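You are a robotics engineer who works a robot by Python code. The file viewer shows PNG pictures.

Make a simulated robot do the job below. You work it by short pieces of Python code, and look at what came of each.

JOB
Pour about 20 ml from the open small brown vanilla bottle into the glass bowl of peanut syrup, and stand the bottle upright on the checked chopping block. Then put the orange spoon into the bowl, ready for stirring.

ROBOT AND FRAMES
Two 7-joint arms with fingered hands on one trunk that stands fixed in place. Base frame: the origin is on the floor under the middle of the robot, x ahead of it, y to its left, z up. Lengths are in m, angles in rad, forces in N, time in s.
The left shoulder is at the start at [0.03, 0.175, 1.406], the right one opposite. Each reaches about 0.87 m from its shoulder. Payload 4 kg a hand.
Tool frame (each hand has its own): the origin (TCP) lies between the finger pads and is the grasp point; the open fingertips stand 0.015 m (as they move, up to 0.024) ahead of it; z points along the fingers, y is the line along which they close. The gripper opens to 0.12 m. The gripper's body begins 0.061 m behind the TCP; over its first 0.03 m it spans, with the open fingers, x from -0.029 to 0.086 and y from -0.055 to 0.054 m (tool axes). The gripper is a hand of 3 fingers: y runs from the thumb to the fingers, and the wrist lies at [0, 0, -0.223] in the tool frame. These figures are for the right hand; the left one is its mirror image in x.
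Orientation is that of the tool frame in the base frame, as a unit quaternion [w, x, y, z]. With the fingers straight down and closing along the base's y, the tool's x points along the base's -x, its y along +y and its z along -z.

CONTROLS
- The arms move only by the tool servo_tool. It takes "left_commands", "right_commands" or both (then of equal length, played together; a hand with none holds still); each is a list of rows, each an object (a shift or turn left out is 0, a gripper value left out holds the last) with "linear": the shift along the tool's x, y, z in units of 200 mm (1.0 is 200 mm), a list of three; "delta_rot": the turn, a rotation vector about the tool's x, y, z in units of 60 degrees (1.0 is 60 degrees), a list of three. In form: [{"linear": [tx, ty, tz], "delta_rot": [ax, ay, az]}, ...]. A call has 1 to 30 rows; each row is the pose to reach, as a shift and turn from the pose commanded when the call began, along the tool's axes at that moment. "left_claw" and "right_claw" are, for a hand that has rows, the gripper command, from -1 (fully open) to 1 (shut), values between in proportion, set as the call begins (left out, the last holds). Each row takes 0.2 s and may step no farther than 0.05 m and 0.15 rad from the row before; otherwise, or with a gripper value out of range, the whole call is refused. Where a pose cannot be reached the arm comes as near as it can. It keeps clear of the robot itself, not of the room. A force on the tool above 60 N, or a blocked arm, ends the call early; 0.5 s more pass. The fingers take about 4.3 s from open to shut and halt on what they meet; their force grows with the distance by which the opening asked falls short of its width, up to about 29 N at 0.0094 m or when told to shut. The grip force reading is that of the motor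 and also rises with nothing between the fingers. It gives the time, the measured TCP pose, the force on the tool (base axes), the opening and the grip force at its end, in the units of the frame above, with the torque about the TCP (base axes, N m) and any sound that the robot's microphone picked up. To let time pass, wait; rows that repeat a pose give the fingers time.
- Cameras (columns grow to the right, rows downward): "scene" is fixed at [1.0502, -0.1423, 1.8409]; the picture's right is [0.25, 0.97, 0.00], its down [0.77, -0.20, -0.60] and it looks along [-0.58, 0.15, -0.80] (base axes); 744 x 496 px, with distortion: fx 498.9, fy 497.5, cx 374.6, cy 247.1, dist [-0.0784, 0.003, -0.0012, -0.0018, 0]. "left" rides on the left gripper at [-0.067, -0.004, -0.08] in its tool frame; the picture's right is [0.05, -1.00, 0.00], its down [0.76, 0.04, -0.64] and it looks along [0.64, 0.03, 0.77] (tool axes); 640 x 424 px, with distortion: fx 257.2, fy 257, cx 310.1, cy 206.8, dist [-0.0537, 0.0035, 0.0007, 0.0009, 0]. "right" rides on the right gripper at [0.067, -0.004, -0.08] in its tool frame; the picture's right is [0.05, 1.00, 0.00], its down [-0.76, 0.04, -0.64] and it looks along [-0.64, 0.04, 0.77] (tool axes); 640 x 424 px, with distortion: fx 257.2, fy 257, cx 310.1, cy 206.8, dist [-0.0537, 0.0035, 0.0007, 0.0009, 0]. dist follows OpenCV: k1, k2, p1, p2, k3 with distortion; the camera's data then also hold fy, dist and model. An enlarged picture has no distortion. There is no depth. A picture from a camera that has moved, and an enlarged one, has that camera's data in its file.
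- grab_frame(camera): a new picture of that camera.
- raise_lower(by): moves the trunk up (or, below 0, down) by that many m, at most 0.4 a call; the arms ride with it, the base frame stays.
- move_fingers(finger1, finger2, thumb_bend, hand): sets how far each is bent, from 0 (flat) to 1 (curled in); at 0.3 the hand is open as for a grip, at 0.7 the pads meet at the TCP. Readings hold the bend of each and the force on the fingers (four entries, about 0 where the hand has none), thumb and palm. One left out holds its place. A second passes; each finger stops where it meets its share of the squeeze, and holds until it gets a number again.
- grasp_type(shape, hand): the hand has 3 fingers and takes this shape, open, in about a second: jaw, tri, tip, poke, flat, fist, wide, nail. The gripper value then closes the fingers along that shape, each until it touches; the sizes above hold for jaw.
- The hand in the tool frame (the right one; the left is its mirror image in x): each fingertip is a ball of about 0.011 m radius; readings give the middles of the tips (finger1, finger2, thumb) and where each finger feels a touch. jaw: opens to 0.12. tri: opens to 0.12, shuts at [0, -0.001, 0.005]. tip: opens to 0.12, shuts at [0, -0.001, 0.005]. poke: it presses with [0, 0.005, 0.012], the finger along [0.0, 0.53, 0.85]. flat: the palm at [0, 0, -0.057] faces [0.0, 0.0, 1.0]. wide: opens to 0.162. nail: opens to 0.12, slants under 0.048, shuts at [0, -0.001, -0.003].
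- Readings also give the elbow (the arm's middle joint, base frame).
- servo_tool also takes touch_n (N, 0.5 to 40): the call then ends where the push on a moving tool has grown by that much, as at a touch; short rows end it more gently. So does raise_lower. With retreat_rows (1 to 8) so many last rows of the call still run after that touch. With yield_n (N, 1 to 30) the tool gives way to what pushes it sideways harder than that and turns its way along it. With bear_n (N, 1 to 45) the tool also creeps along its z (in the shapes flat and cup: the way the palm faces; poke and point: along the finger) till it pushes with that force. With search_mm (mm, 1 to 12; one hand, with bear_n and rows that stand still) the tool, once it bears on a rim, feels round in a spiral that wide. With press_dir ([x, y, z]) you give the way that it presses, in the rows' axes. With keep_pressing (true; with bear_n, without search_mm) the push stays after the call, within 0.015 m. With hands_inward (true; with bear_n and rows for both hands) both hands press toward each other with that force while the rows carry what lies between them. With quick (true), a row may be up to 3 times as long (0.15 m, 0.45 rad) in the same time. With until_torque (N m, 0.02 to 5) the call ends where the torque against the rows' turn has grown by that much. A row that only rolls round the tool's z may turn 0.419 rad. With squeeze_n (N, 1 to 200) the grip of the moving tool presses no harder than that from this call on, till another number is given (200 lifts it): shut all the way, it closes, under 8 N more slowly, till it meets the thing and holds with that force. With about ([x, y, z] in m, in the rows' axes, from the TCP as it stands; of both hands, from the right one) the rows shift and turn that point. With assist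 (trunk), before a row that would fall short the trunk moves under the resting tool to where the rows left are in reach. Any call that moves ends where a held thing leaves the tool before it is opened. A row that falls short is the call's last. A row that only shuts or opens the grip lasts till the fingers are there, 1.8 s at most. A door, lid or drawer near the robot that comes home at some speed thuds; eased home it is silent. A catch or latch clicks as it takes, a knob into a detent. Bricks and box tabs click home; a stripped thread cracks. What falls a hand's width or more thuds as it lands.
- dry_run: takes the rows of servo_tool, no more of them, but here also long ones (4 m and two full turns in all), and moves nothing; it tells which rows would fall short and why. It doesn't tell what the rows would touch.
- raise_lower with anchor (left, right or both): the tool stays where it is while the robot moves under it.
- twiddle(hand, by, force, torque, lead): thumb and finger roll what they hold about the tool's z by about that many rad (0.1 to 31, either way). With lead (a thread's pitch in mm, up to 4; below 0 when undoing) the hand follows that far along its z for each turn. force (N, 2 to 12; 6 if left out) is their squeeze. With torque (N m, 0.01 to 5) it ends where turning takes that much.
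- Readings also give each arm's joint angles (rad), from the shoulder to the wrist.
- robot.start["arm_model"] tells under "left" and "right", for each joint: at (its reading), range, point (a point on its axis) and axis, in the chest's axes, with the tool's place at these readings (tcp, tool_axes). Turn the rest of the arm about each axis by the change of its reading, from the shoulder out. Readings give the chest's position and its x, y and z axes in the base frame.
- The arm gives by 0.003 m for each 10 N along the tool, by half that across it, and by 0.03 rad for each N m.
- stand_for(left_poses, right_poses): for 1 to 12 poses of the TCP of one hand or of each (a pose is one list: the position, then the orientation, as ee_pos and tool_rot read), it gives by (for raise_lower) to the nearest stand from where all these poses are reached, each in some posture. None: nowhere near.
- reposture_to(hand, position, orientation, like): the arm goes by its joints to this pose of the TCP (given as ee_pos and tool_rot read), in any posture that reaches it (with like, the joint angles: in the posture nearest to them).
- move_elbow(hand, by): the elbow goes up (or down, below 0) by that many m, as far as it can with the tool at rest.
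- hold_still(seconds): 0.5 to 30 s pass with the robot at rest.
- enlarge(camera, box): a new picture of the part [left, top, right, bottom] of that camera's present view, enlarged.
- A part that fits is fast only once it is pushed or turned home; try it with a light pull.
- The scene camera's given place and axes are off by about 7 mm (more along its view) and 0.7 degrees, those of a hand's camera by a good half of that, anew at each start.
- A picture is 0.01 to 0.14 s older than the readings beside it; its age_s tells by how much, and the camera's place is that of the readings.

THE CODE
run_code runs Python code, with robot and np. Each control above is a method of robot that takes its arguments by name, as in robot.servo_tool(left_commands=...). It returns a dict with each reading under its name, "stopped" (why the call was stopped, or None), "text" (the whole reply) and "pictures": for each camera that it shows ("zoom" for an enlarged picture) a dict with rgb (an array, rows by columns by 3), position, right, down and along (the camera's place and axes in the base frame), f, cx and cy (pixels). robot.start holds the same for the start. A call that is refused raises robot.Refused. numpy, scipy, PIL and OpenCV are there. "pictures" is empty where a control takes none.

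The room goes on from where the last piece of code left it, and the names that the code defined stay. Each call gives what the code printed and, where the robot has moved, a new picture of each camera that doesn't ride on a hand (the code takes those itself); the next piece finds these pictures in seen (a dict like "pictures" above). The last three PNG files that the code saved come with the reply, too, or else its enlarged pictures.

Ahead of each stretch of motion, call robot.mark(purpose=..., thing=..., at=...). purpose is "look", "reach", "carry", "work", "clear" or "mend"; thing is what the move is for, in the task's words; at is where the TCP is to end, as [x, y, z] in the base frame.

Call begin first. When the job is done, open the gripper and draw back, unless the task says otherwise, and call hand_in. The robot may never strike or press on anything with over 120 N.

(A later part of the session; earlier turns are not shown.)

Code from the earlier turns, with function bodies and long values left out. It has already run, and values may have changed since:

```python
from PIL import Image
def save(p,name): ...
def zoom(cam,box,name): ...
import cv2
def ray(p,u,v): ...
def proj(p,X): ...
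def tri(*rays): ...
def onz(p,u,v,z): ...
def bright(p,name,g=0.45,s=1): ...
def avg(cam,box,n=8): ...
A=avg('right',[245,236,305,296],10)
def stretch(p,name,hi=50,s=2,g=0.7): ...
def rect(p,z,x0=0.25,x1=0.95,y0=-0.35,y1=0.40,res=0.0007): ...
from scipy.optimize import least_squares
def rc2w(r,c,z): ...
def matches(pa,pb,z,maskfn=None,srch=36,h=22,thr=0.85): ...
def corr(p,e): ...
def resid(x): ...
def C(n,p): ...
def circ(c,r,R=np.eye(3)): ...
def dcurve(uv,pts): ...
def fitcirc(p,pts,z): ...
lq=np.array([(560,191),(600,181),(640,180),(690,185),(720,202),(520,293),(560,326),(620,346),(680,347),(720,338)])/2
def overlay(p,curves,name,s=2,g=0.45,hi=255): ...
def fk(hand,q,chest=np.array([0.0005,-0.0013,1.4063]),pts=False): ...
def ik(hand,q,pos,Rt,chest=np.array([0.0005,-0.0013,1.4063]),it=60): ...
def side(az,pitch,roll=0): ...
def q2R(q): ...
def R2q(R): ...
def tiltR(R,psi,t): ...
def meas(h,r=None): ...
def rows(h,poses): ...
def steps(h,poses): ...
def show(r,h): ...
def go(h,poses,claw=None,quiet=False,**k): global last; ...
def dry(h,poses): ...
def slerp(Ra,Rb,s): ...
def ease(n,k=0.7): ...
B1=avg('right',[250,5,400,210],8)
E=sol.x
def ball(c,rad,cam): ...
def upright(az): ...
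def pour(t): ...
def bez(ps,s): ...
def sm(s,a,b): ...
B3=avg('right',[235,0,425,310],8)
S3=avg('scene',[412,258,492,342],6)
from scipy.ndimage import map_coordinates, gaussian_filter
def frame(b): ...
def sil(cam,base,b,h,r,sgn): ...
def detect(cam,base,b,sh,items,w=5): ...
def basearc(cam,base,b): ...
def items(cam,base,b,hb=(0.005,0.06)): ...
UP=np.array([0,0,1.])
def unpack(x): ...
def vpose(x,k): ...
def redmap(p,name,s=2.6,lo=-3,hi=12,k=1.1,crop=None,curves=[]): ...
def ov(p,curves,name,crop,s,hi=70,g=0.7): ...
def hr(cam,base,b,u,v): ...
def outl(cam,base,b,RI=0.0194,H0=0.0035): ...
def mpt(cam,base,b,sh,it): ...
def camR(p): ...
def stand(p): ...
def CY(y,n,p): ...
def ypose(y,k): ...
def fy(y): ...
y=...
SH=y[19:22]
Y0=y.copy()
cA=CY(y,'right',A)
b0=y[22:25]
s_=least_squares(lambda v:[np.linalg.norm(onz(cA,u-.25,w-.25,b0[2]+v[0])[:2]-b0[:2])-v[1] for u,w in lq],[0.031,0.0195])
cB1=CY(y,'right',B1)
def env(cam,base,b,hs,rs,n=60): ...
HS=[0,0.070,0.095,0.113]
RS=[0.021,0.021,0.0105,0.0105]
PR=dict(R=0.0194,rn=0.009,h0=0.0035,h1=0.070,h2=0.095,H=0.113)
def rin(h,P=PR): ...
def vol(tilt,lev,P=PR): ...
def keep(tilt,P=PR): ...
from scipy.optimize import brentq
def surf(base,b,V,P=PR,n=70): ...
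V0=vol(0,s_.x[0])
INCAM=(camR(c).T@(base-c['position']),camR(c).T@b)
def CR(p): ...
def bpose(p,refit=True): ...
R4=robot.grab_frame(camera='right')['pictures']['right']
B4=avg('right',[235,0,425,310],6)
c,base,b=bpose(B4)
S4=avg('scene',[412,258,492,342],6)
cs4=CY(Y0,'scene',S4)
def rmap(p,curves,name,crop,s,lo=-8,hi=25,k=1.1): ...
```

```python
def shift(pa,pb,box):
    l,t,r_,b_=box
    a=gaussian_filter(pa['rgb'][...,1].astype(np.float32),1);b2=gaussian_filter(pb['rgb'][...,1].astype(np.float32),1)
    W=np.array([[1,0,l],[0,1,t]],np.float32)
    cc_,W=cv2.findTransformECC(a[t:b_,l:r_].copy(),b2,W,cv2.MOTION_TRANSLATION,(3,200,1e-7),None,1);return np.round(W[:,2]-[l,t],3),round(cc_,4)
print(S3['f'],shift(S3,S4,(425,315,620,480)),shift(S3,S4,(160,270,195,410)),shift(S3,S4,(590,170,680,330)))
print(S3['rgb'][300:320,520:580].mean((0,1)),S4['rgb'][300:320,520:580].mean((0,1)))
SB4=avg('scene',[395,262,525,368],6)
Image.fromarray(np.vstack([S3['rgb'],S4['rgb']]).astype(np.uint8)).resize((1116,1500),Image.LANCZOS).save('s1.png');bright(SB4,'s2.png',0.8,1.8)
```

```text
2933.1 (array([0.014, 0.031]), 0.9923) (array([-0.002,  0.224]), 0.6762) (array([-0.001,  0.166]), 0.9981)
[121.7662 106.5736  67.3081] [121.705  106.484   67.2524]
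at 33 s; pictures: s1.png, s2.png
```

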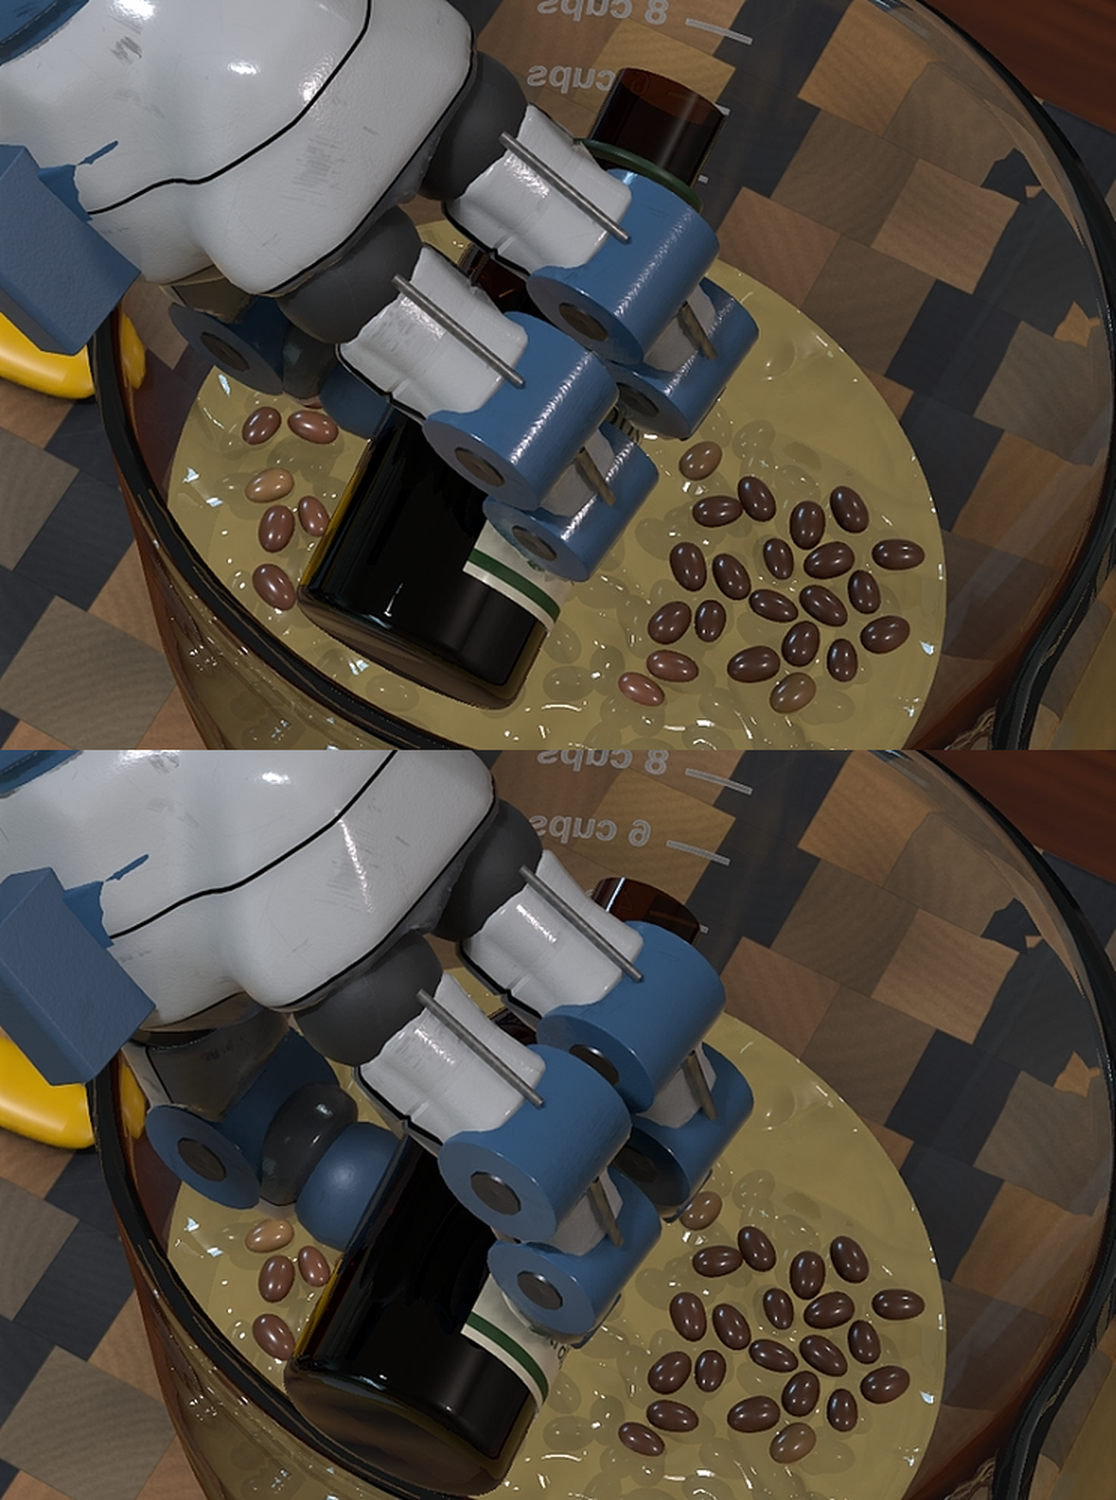

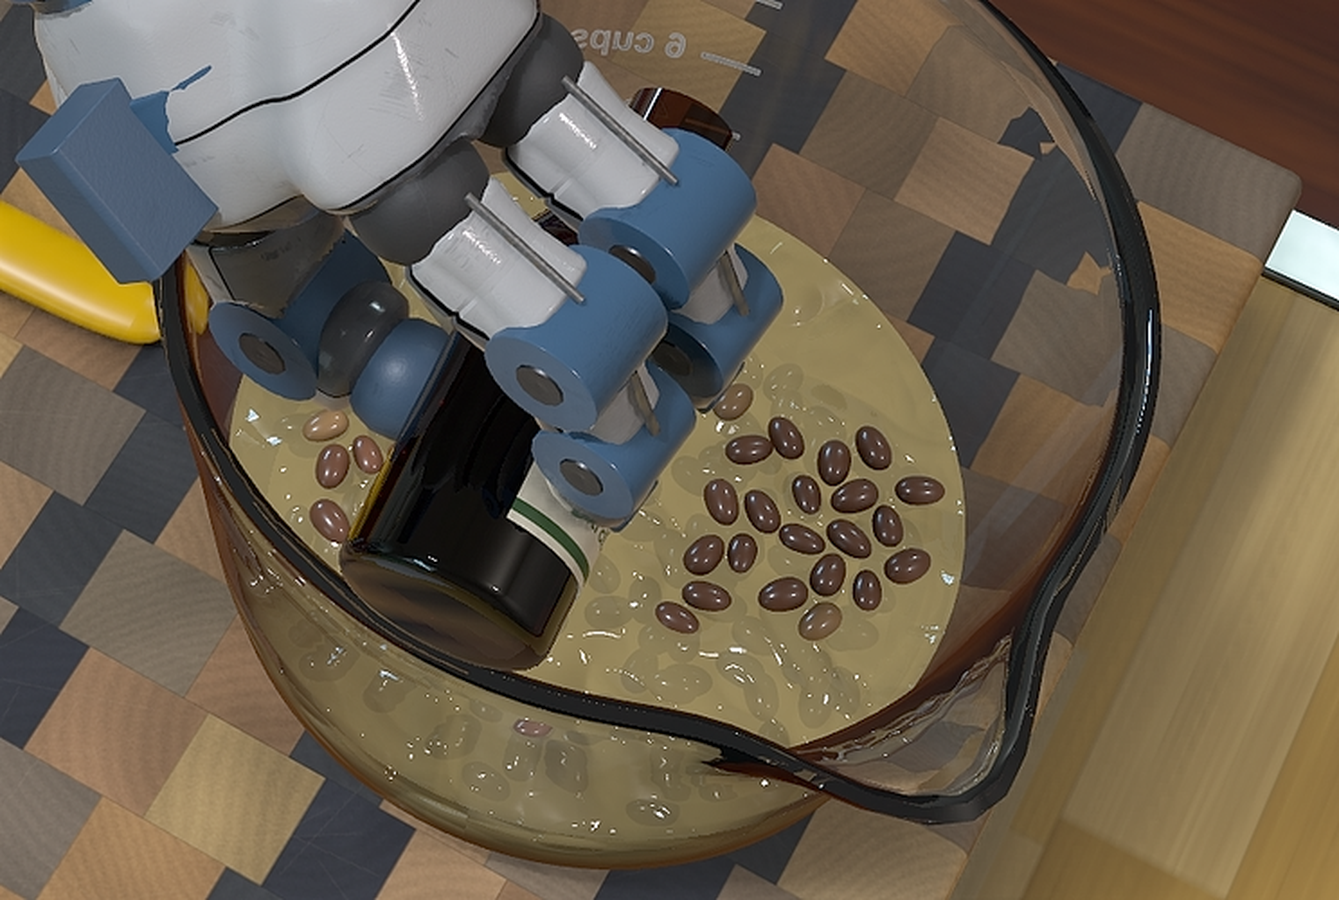

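```python
def pan(p,crop,s,hi,g=0.8):
    a=np.clip(p['rgb']/hi,0,1)**g;im=Image.fromarray((a*255).astype(np.uint8)).crop(crop);return np.array(im.resize((int(im.width*s),int(im.height*s)),Image.BICUBIC))
def rpan(p,crop,s,lo=-5,hi=15,k=1.1):
    l=(p['rgb']/255.)**2.2;d=gaussian_filter(l[...,0]-k*l[...,1],0.6);d=np.sign(d)*np.abs(d)**0.5*255
    return pan({'rgb':np.repeat(np.clip((d-lo)/(hi-lo),0,1)[...,None]*255,3,2)},crop,s,255,1)
cr_=(180,250,390,500)
Image.fromarray(np.vstack([np.hstack([pan(S3,cr_,3.2,30),pan(S4,cr_,3.2,30)]),np.hstack([rpan(S3,cr_,3.2),rpan(S4,cr_,3.2)])])).save('s1.png')
rmap(cA,[(circ(b0+[0,0,0.0322],0.0194),'lime')],'o1.png',(230,60,410,200),6,lo=0,hi=14)
rmap(cB1,[(circ(b0+[0,0,0.0322],0.0194),'lime')],'o2.png',(225,240,405,380),6,lo=0,hi=14)
```

```text
at 33 s; pictures: s1.png, o1.png, o2.png
```

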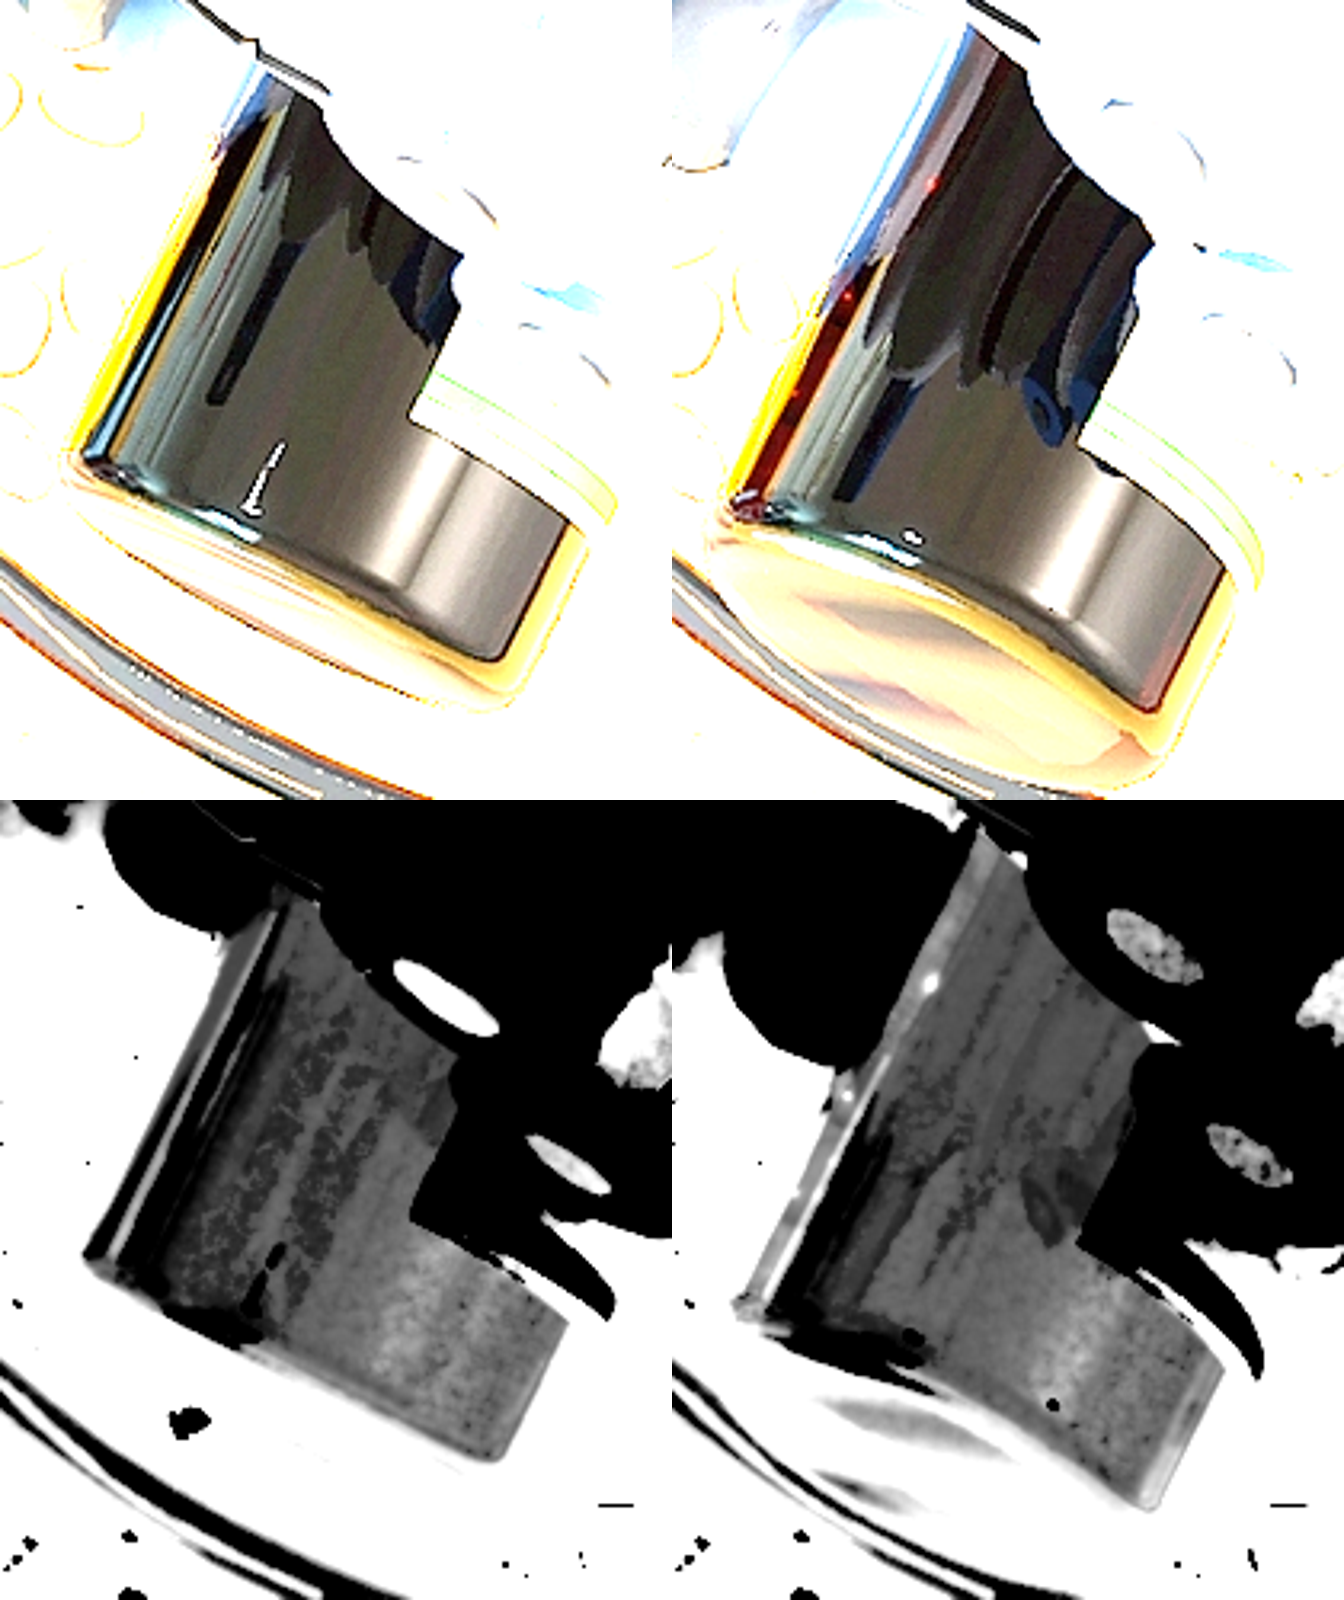

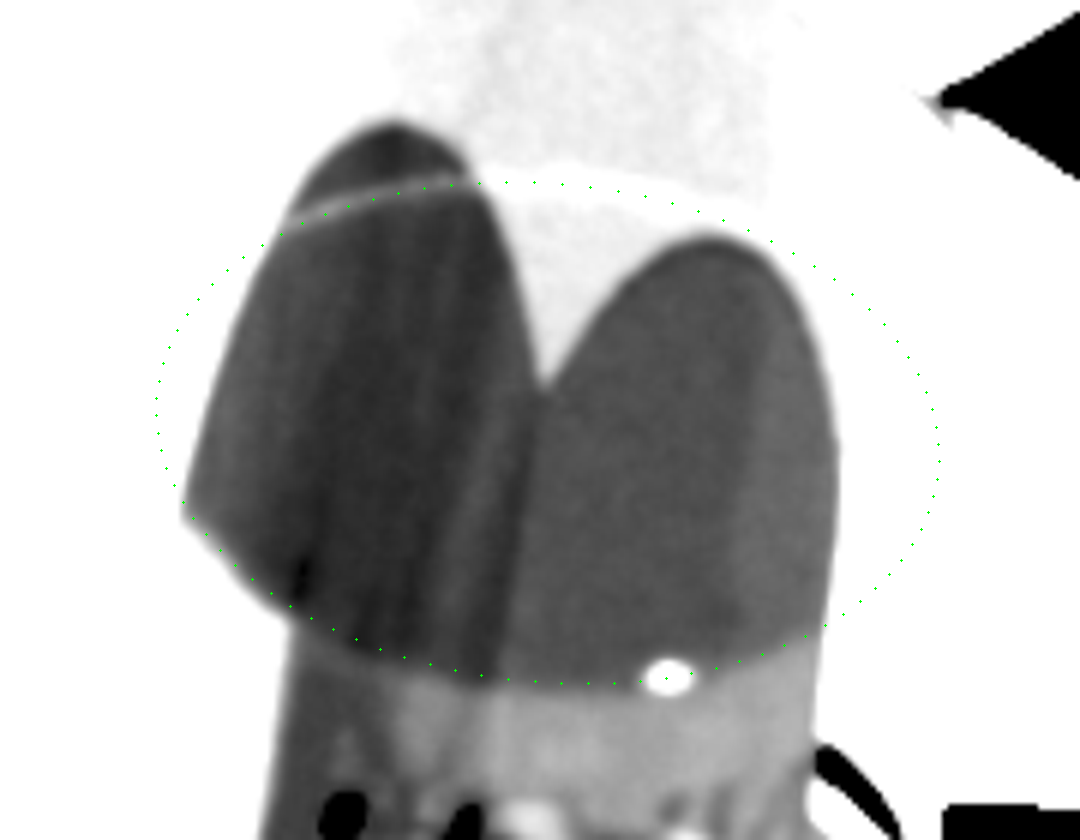

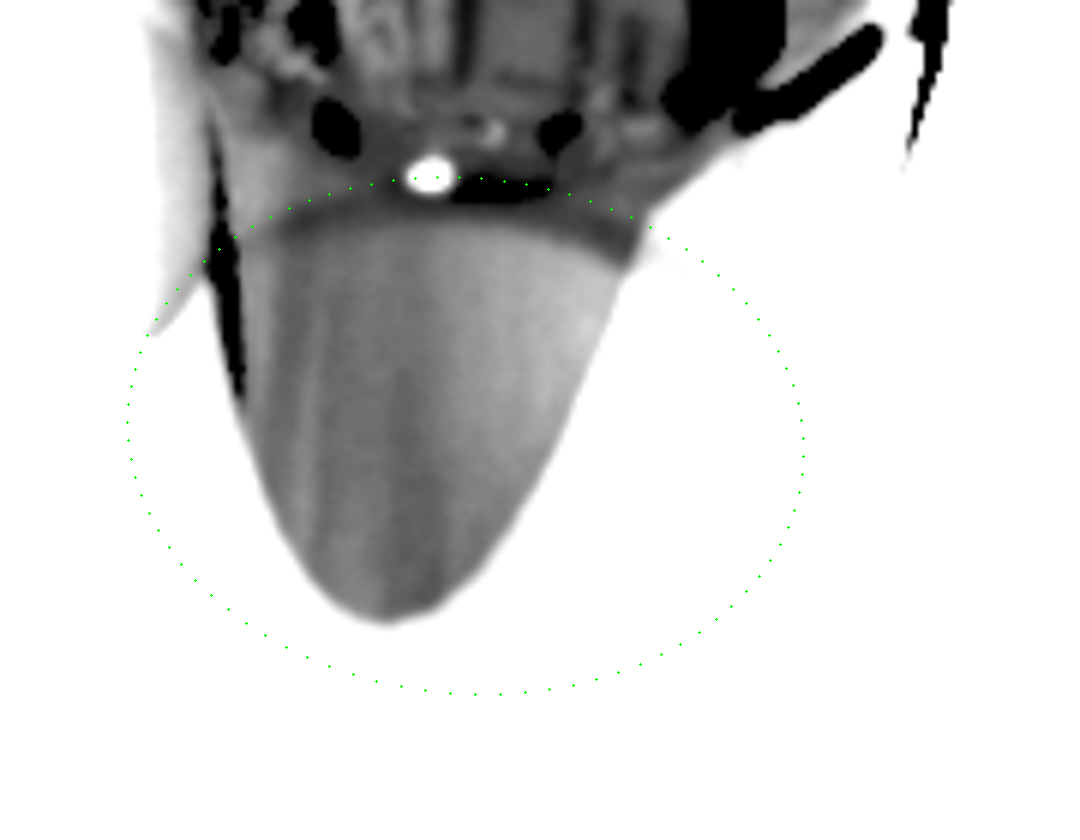

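```python
r=go('right',[pour(81.3+(88.9-81.3)*s) for s in np.sin(np.arange(1,13)/12*np.pi/2)])
R5=robot.grab_frame(camera='right')['pictures']['right'];bright(R5,'r1.png',0.7,1.5)
S5a=robot.enlarge(camera='scene',box=[412,258,492,342])['pictures']['zoom'];bright(S5a,'s1.png',0.8,1.5)
B5a=robot.enlarge(camera='right',box=[235,0,425,310])['pictures']['zoom']
c,base,b=bpose(B5a);ov(c,[],'o2.png',(100,0,540,422),2.5,hi=100)
print(shift(S4,S5a,(445,320,620,480)))
```

```text
stopped None t 35.6
right_ee_pos: [0.6935, 0.0662, 1.155]
right_tool_rot: [0.237, 0.374, 0.814, 0.375]
right_force: [-0.1, -0.2, -0.9]
right_wrist_torque: [-0.01, 0.01, -0.01]
right_opening: 0.0378
right_grasp_force: 14.2
right_shape: jaw
right_bend: [0.59, 0.59, 0.57]
right_finger forces: [6.0, 6.2, 0.1, 0.0, 13.4, 0.1]
right_fingertips: [[0.0151, 0.0264, 0.0029], [-0.0154, 0.0275, 0.0044], [0.0004, -0.0314, 0.003]]
right_touch: [[0.0147, 0.0202, 0.0024], [-0.0146, 0.0202, 0.0066], [0.0002, -0.0225, 0.0018]]
right_joint angles: [-0.545, 0.785, -0.312, 1.223, 0.351, 0.398, -0.71]
right_elbow: [0.2577, -0.129, 1.3449]
right joints allow a turn about the tool's z of: [4.189, -3.142]
trunk travel left (down, up): [-0.168, 0.372]
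chest position: [0.001, -0.0009, 1.1067]
tilt rigid 89.25 refit 89.02 mouth [0.6436 0.113  1.1544]
(array([-3.037,  3.049]), 0.3982)
at 36 s; pictures: scene, r1.png, s1.png, o2.png
```

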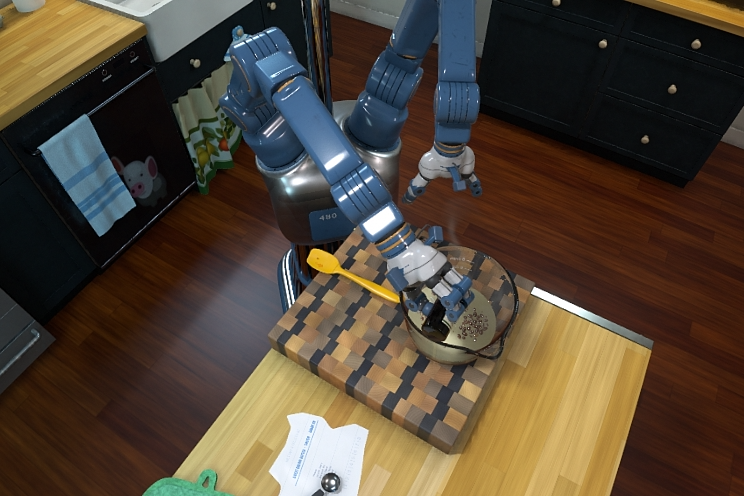

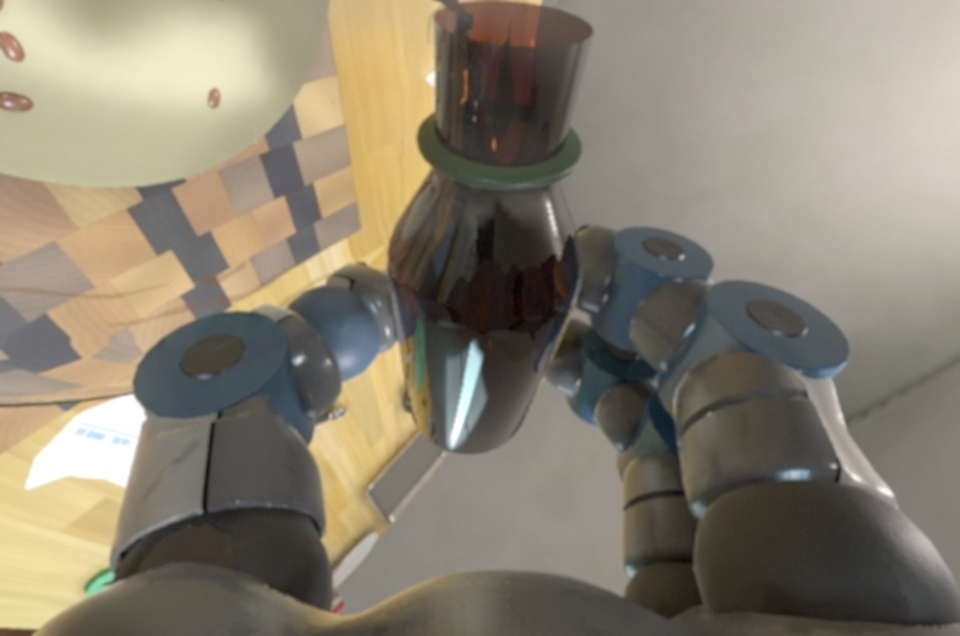

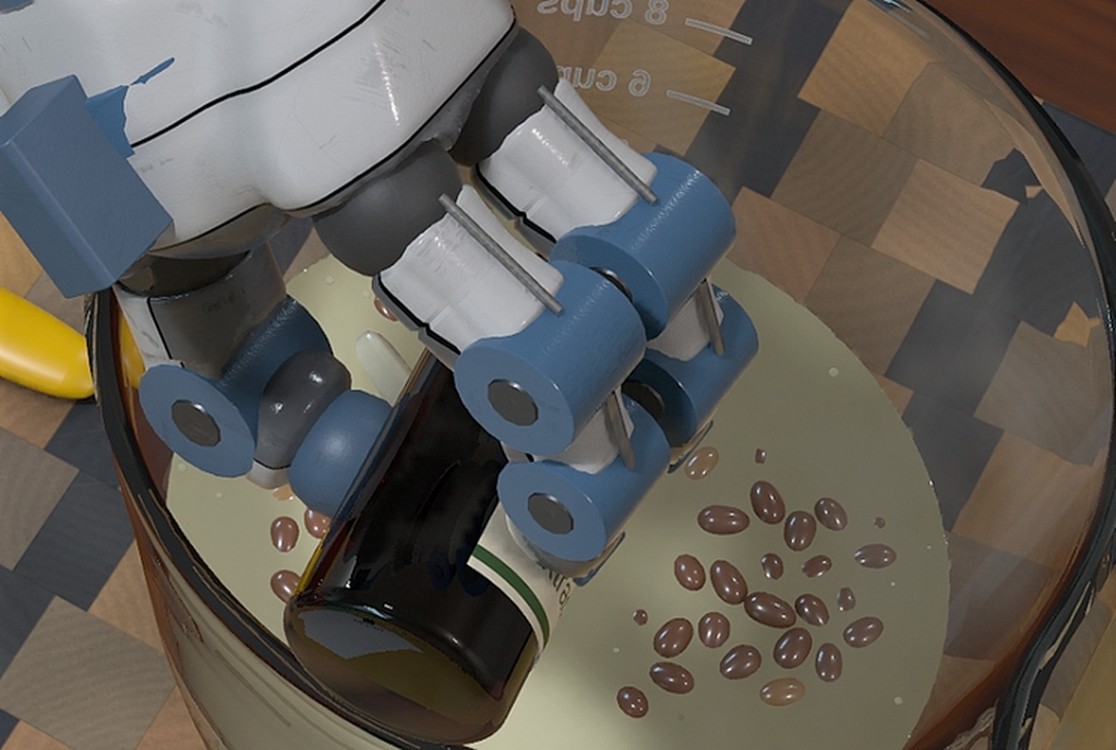

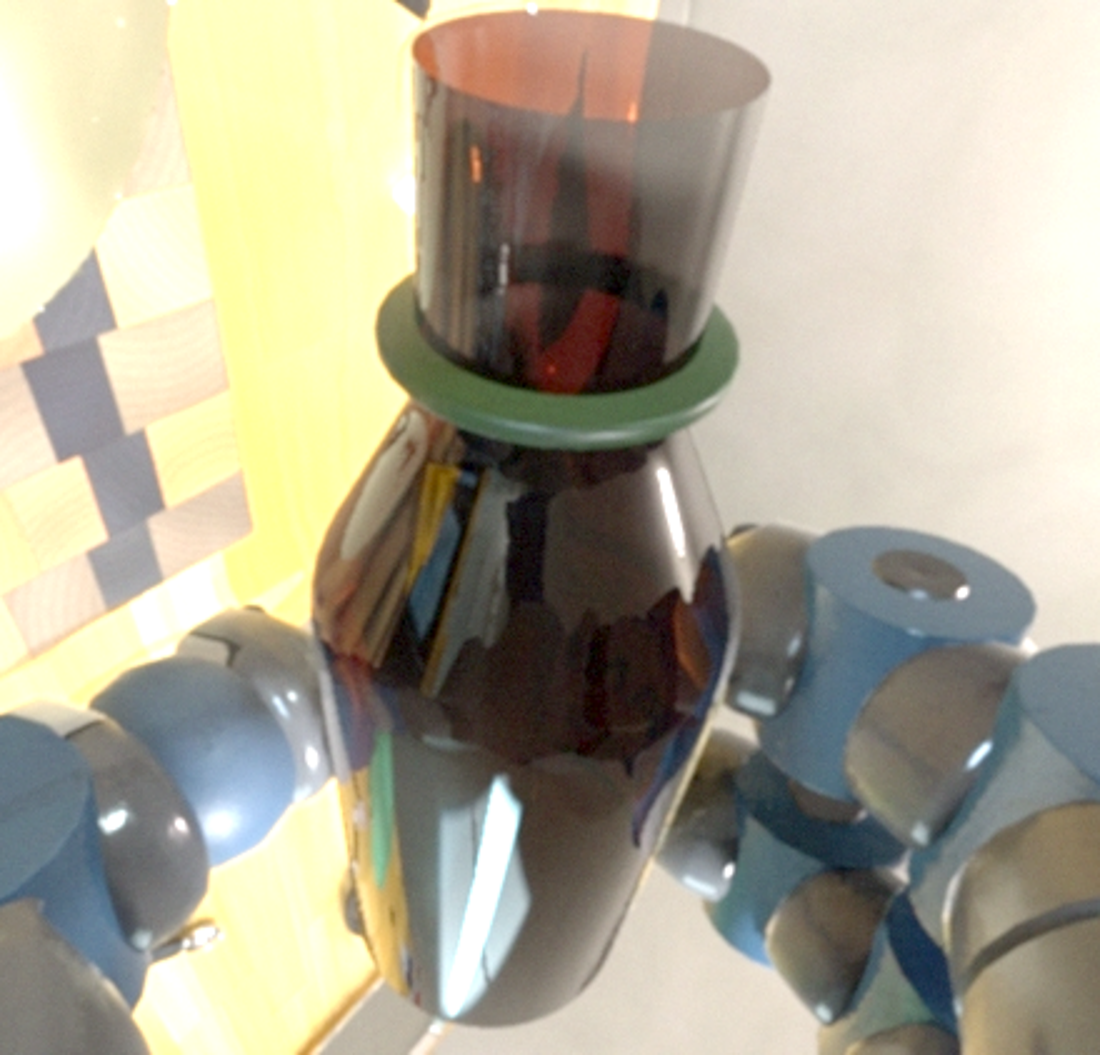

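```python
R5b=robot.grab_frame(camera='right')['pictures']['right']
B5=avg('right',[235,0,425,310],10);S5=avg('scene',[412,258,492,342],8)
c,base,b=bpose(B5)
def surfL(base,b,lev,sc,P=PR,n=70):
    t=np.arccos(b[2]);u=(UP-b[2]*b)/np.sin(t);v=np.cross(b,u);out=[]
    for h in np.linspace(P['h0'],P['H'],n):
        d=(lev-h*np.cos(t))/np.sin(t);r=rin(h,P)*sc
        if abs(d)<r: out+=[base+h*b+d*u+s*np.sqrt(r*r-d*d)*v for s in(-1,1)]
    return np.array(out)
def levV(b,V,P=PR): return brentq(lambda l:vol(np.degrees(np.arccos(b[2])),l,P)-V,-0.06,0.12)
cv=[(surfL(base,b,levV(b,V),0.9),col) for V,col in[(26,'lime'),(22,'red'),(18,'cyan')]]
rmap(c,cv,'o2.png',(200,0,440,340),4.5,lo=-2,hi=22)
rmap(CY(Y0,'scene',S5),cv,'o1.png',(180,220,390,500),5,lo=-5,hi=15)
Image.fromarray(np.hstack([pan(R5,(250,0,420,170),4,130),pan(R5b,(250,0,420,170),4,130)])).save('r1.png')
```

```text
tilt rigid 89.25 refit 89.13 mouth [0.6438 0.1131 1.1542]
at 39 s; pictures: o2.png, o1.png, r1.png
```

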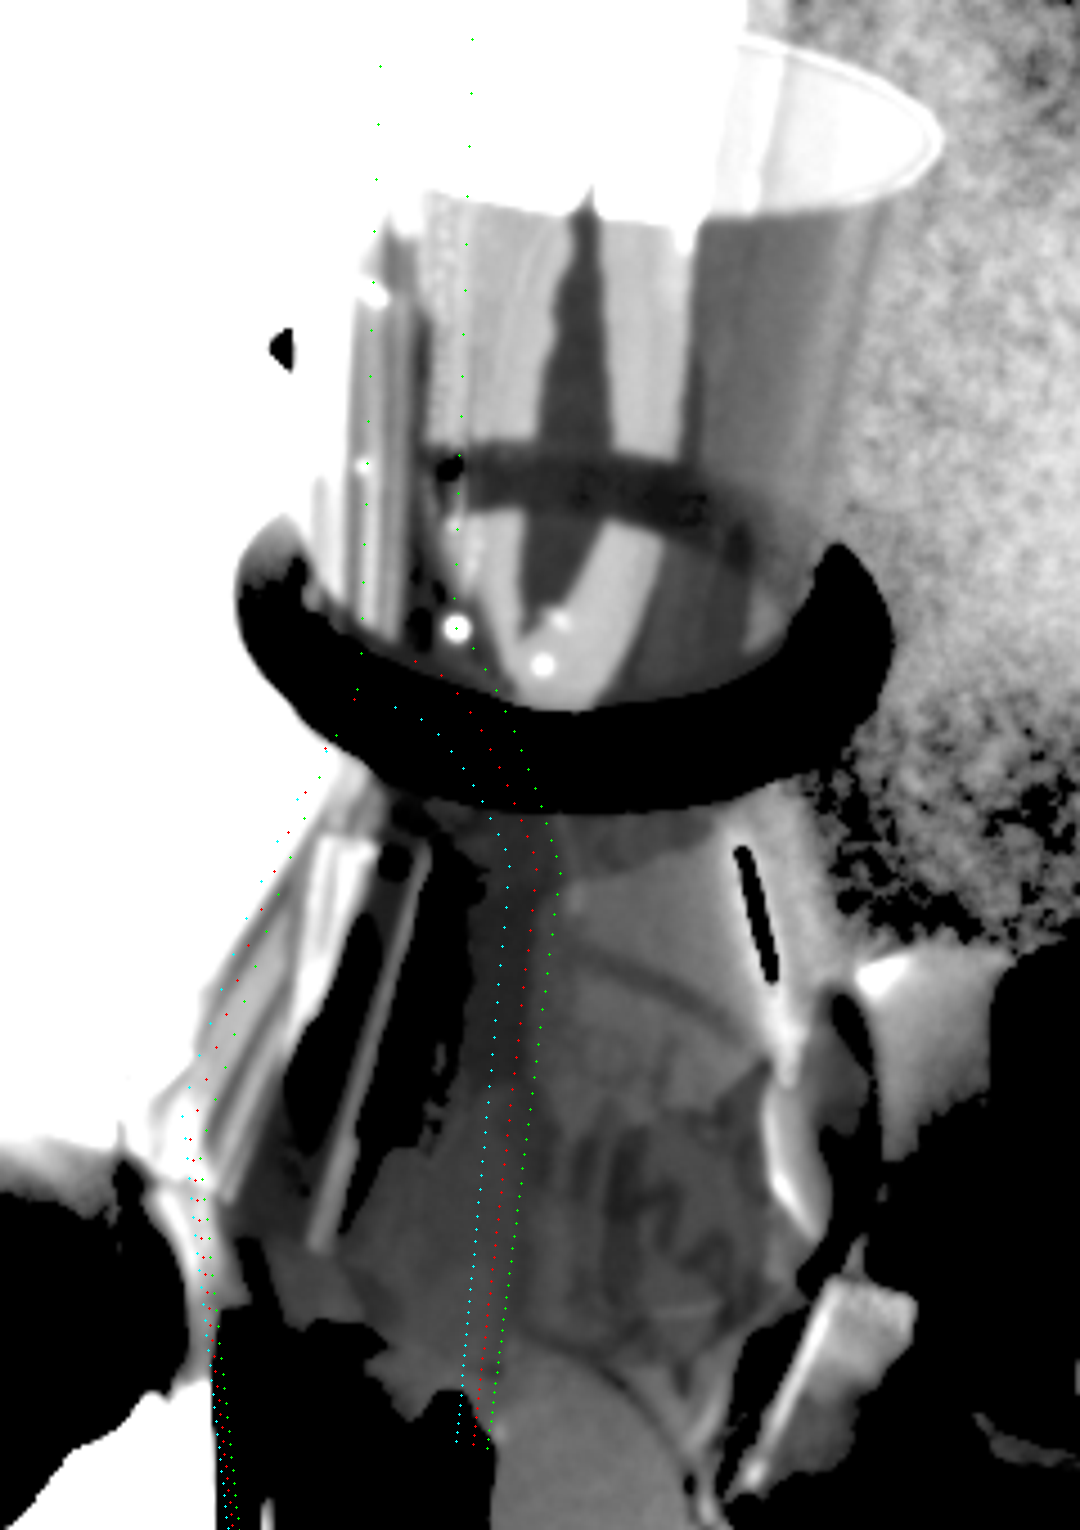

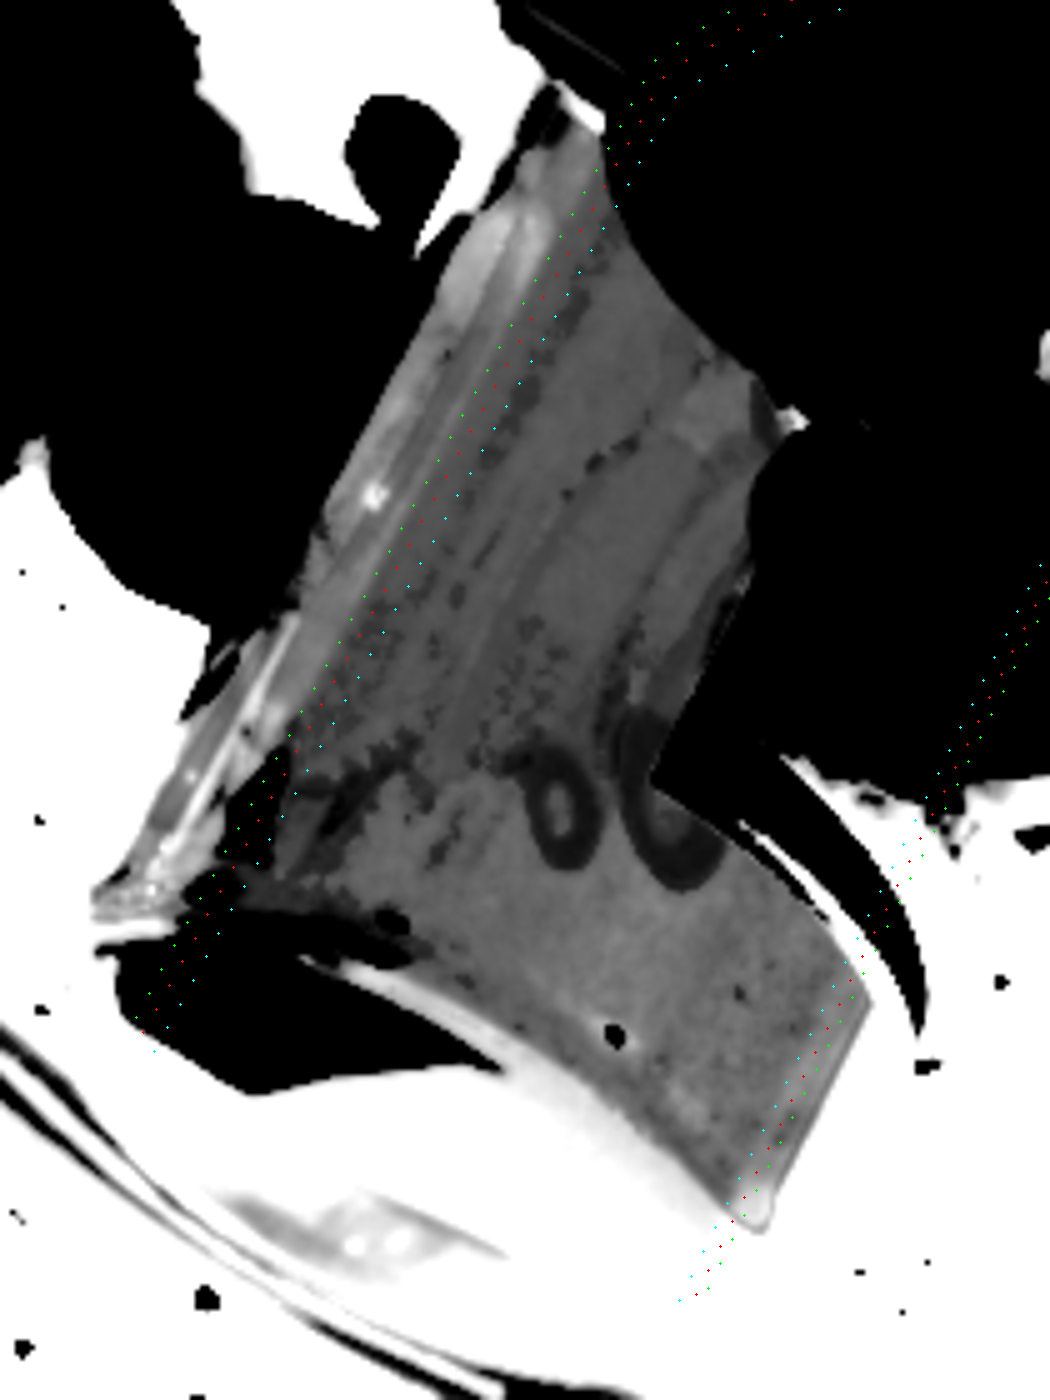

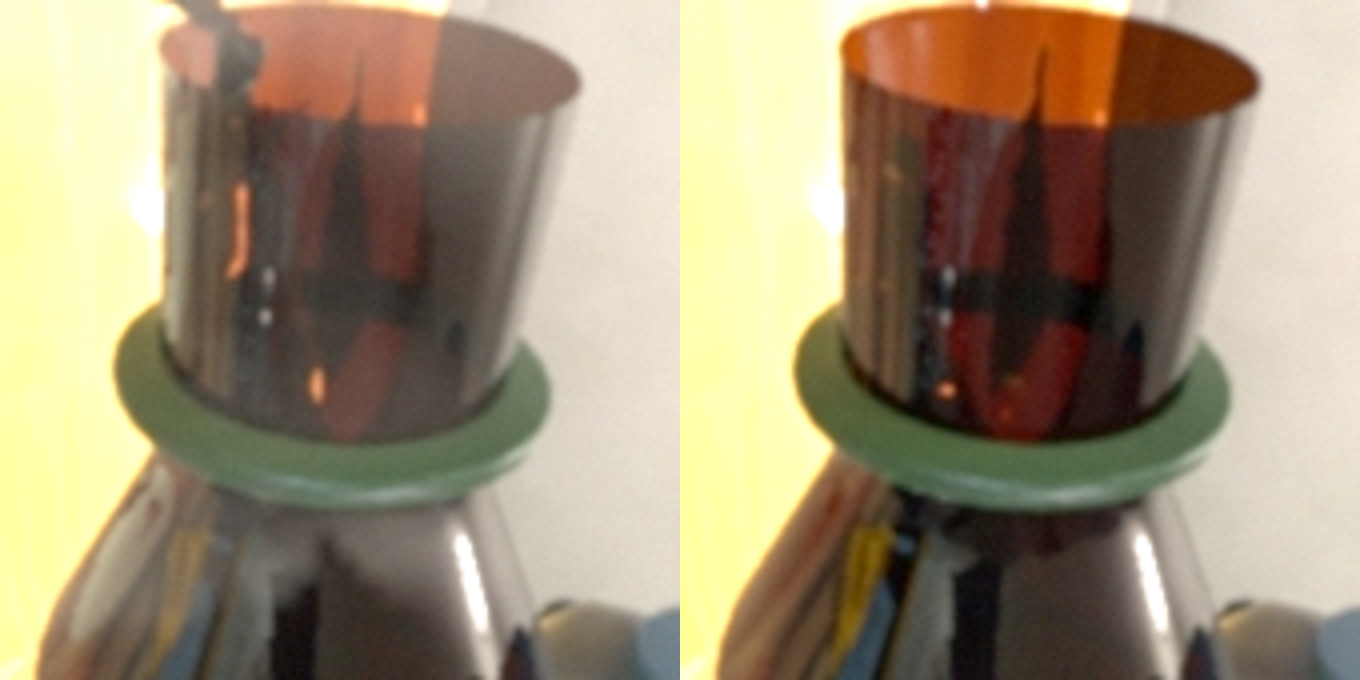

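```python
import matplotlib
```

```text
Traceback (most recent call last):
  File "code33", line 2, in <module>
    import matplotlib
ModuleNotFoundError: No module named 'matplotlib'
at 39 s; pictures: none, as the robot has not moved
```

```python
def red(p,k=1.1):
    l=(p['rgb']/255.)**2.2;return (l[...,0]-k*l[...,1])*1e4
def offs(cam,base,b,X):
    # signed distance of the sight line through X from the axis, and h at the nearest point
    return np.array([hr(cam,base,b,*uv) for uv in proj(cam,X)])
def unwrap(cam,base,b,hs,os,img):
    out=np.zeros((len(hs),len(os)))
    for i,h in enumerate(hs):
        X=np.array([sil(cam,base,b,h,abs(o)+1e-9,np.sign(o)) for o in os]);uv=proj(cam,X);out[i]=map_coordinates(img,[uv[:,1],uv[:,0]],order=1)
    return out
def faredge(base,b,lev,sc,hs,sgn,P=PR):
    t=np.arccos(b[2]);u=(UP-b[2]*b)/np.sin(t);v=np.cross(b,u)
    d=(lev-hs*np.cos(t))/np.sin(t);r=rin(hs,P)*sc;w=np.sqrt(np.maximum(r*r-d*d,0))
    return base+hs[:,None]*b+d[:,None]*u+sgn*w[:,None]*v
def scan(cam,base,b,sc,hr_,sgn,Vs=np.arange(6,48,0.5)):
    im=red(cam);hs=np.linspace(*hr_,40);pr=[]
    for V in Vs:
        uv=proj(cam,faredge(base,b,levV(b,V),sc,hs,sgn));pr.append(map_coordinates(im,[uv[:,1],uv[:,0]],order=1).mean())
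    pr=np.array(pr);g=np.gradient(gaussian_filter(pr,1.5));return Vs,pr,g
def peaks(Vs,pr,g,n=3):
    i=[k for k in range(1,len(g)-1) if g[k]>g[k-1] and g[k]>=g[k+1]];i.sort(key=lambda k:-g[k]);return [(float(Vs[k]),round(float(g[k]),2)) for k in i[:n]]
POSE={}
for nm,B in[('70',B3),('82',B4),('89',B5)]:
    c,base,b=POSE[nm]=bpose(B)
    for sc in (1,0.9):
        print(nm,sc,[ (h,peaks(*scan(c,base,b,sc,h,1),2)) for h in[(0.005,0.014),(0.02,0.04),(0.04,0.058),(0.066,0.074)]])
def scenefit(S,base,b,hb=(0.004,0.012)):
    c=CY(Y0,'scene',S);base=base.copy()
    for w in(6,3):
        its=[('body',h,s) for h in np.linspace(*hb,10) for s in(-1,1)]+basearc(c,base,b)
        D=detect(c,base,b,SH,its,w);Mx=np.stack([c['right'],c['down']],1)
        s=least_squares(lambda v:[(proj(c,mpt(c,base+Mx@v,b,SH,it)[0])[0]-uv)@n for it,uv,n in D],np.zeros(2),loss='soft_l1',x_scale=0.001);base=base+Mx@s.x
    return c,base,b
ims=[]
os_=np.arange(-0.023,0.02301,0.0001)
for nm,S in[('70',S3),('82',S4),('89',S5)]:
    c,base,b=scenefit(S,*POSE[nm][1:]);print(base-POSE[nm][1])
    U=unwrap(c,base,b,np.arange(0.06,0,-0.0005),os_,red(c));U=np.sign(U)*np.abs(U*1e-4)**.5*255
    im=np.repeat(np.repeat(np.clip((U+5)/20,0,1)[...,None]*255,3,2),3,0).repeat(3,1)
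    for k in range(-22,23):
        j=int(round((k+23)*30));im[:14 if k%5 else 30,j:j+2]=(255,0,0)
    ims.append(im)
Image.fromarray(np.vstack(ims).astype(np.uint8)).save('s1.png')
```

```text
tilt rigid 70.72 refit 70.74 mouth [0.6444 0.1134 1.1851]
70 1 [((0.005, 0.014), [(11.5, 199.54), (38.5, 2.9)]), ((0.02, 0.04), [(34.5, 0.29), (42.0, 0.18)]), ((0.04, 0.058), [(15.5, 0.42), (22.0, 0.28)]), ((0.066, 0.074), [(35.0, 7.34), (46.5, 2.34)])]
70 0.9 [((0.005, 0.014), [(13.0, 195.53), (43.0, 2.06)]), ((0.02, 0.04), [(22.0, 2.0), (31.0, 1.08)]), ((0.04, 0.058), [(18.5, 0.37), (39.0, 0.16)]), ((0.066, 0.074), [(39.5, 6.22), (46.5, 0.34)])]
tilt rigid 82.0 refit 81.7 mouth [0.6442 0.1128 1.1639]
82 1 [((0.005, 0.014), [(15.5, 152.76), (31.0, 0.45)]), ((0.02, 0.04), [(29.0, 0.19), (19.5, 0.03)]), ((0.04, 0.058), [(8.0, 0.37), (15.0, 0.22)]), ((0.066, 0.074), [(29.5, 5.4), (18.0, 0.77)])]
82 0.9 [((0.005, 0.014), [(18.5, 198.03), (35.0, 0.45)]), ((0.02, 0.04), [(33.0, 0.22), (39.0, 0.04)]), ((0.04, 0.058), [(11.5, 0.57), (18.5, 0.19)]), ((0.066, 0.074), [(33.5, 5.08), (9.0, 2.34)])]
tilt rigid 89.25 refit 89.13 mouth [0.6438 0.1131 1.1542]
89 1 [((0.005, 0.014), [(14.0, 21.33), (24.5, 0.47)]), ((0.02, 0.04), [(29.0, 0.17), (11.5, 0.04)]), ((0.04, 0.058), [(7.0, 0.53), (10.5, 0.51)]), ((0.066, 0.074), [(9.0, 0.65), (23.5, 0.61)])]
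89 0.9 [((0.005, 0.014), [(17.0, 71.84), (27.0, 1.14)]), ((0.02, 0.04), [(7.0, 0.18), (33.5, 0.16)]), ((0.04, 0.058), [(9.0, 0.59), (13.0, 0.34)]), ((0.066, 0.074), [(12.0, 1.16), (27.5, 0.72)])]
[-0.      0.0001  0.    ]
[-0.0005 -0.0007  0.0002]
[ 0.0002 -0.0008 -0.0003]
at 39 s; pictures: s1.png
```

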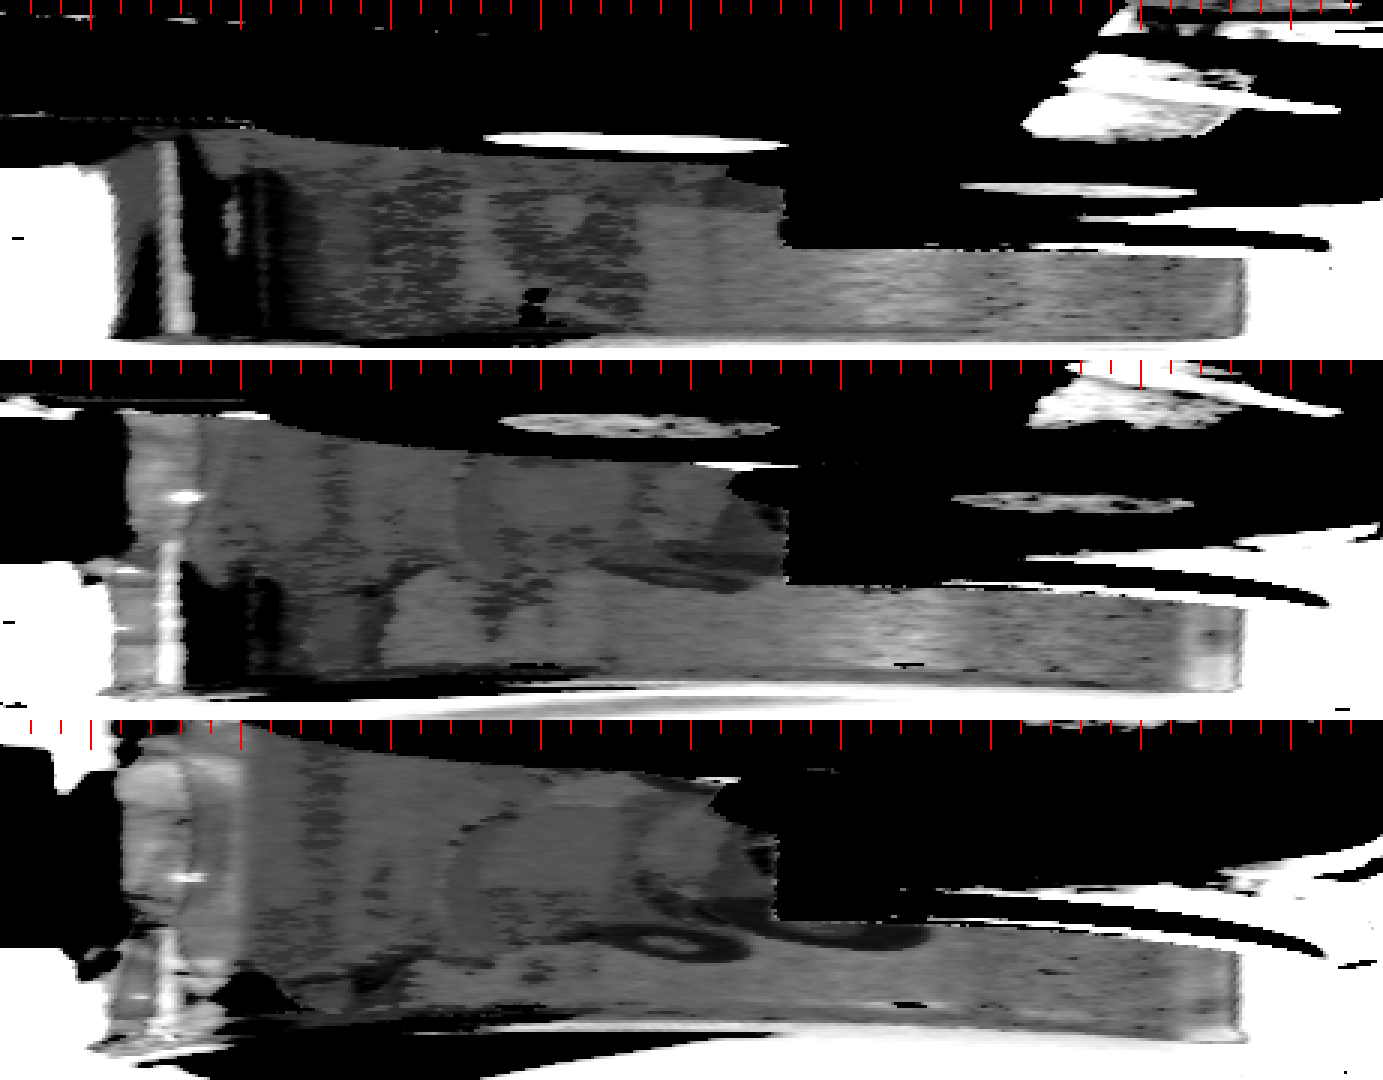

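```python
r=go('right',[pour(88.9+(91.8-88.9)*s) for s in ease(7)])
R6=robot.grab_frame(camera='right')['pictures']['right'];bright(R6,'r1.png',0.7,1.5)
print('rigid',np.degrees(np.arccos((camR(CR(R6))@INCAM[1])[2])))
```

```text
stopped None t 40.5
right_ee_pos: [0.6937, 0.0664, 1.1565]
right_tool_rot: [0.26, 0.363, 0.816, 0.368]
right_force: [-0.1, 0.7, -2.3]
right_wrist_torque: [0.01, 0.03, -0.01]
right_opening: 0.0378
right_grasp_force: 14.1
right_shape: jaw
right_bend: [0.59, 0.59, 0.57]
right_finger forces: [6.1, 6.2, 0.1, 0.0, 13.2, 0.0]
right_fingertips: [[0.0151, 0.0264, 0.0029], [-0.0154, 0.0275, 0.0044], [0.0004, -0.0314, 0.003]]
right_touch: [[0.0145, 0.0196, 0.002], [-0.0151, 0.0202, 0.0065], [0.0, -0.0227, 0.0024]]
right_joint angles: [-0.569, 0.78, -0.333, 1.248, 0.328, 0.36, -0.714]
right_elbow: [0.254, -0.1274, 1.3505]
right joints allow a turn about the tool's z of: [4.189, -3.142]
trunk travel left (down, up): [-0.168, 0.372]
chest position: [0.001, -0.001, 1.1067]
rigid 92.19601143085814
at 41 s; pictures: scene, r1.png
```

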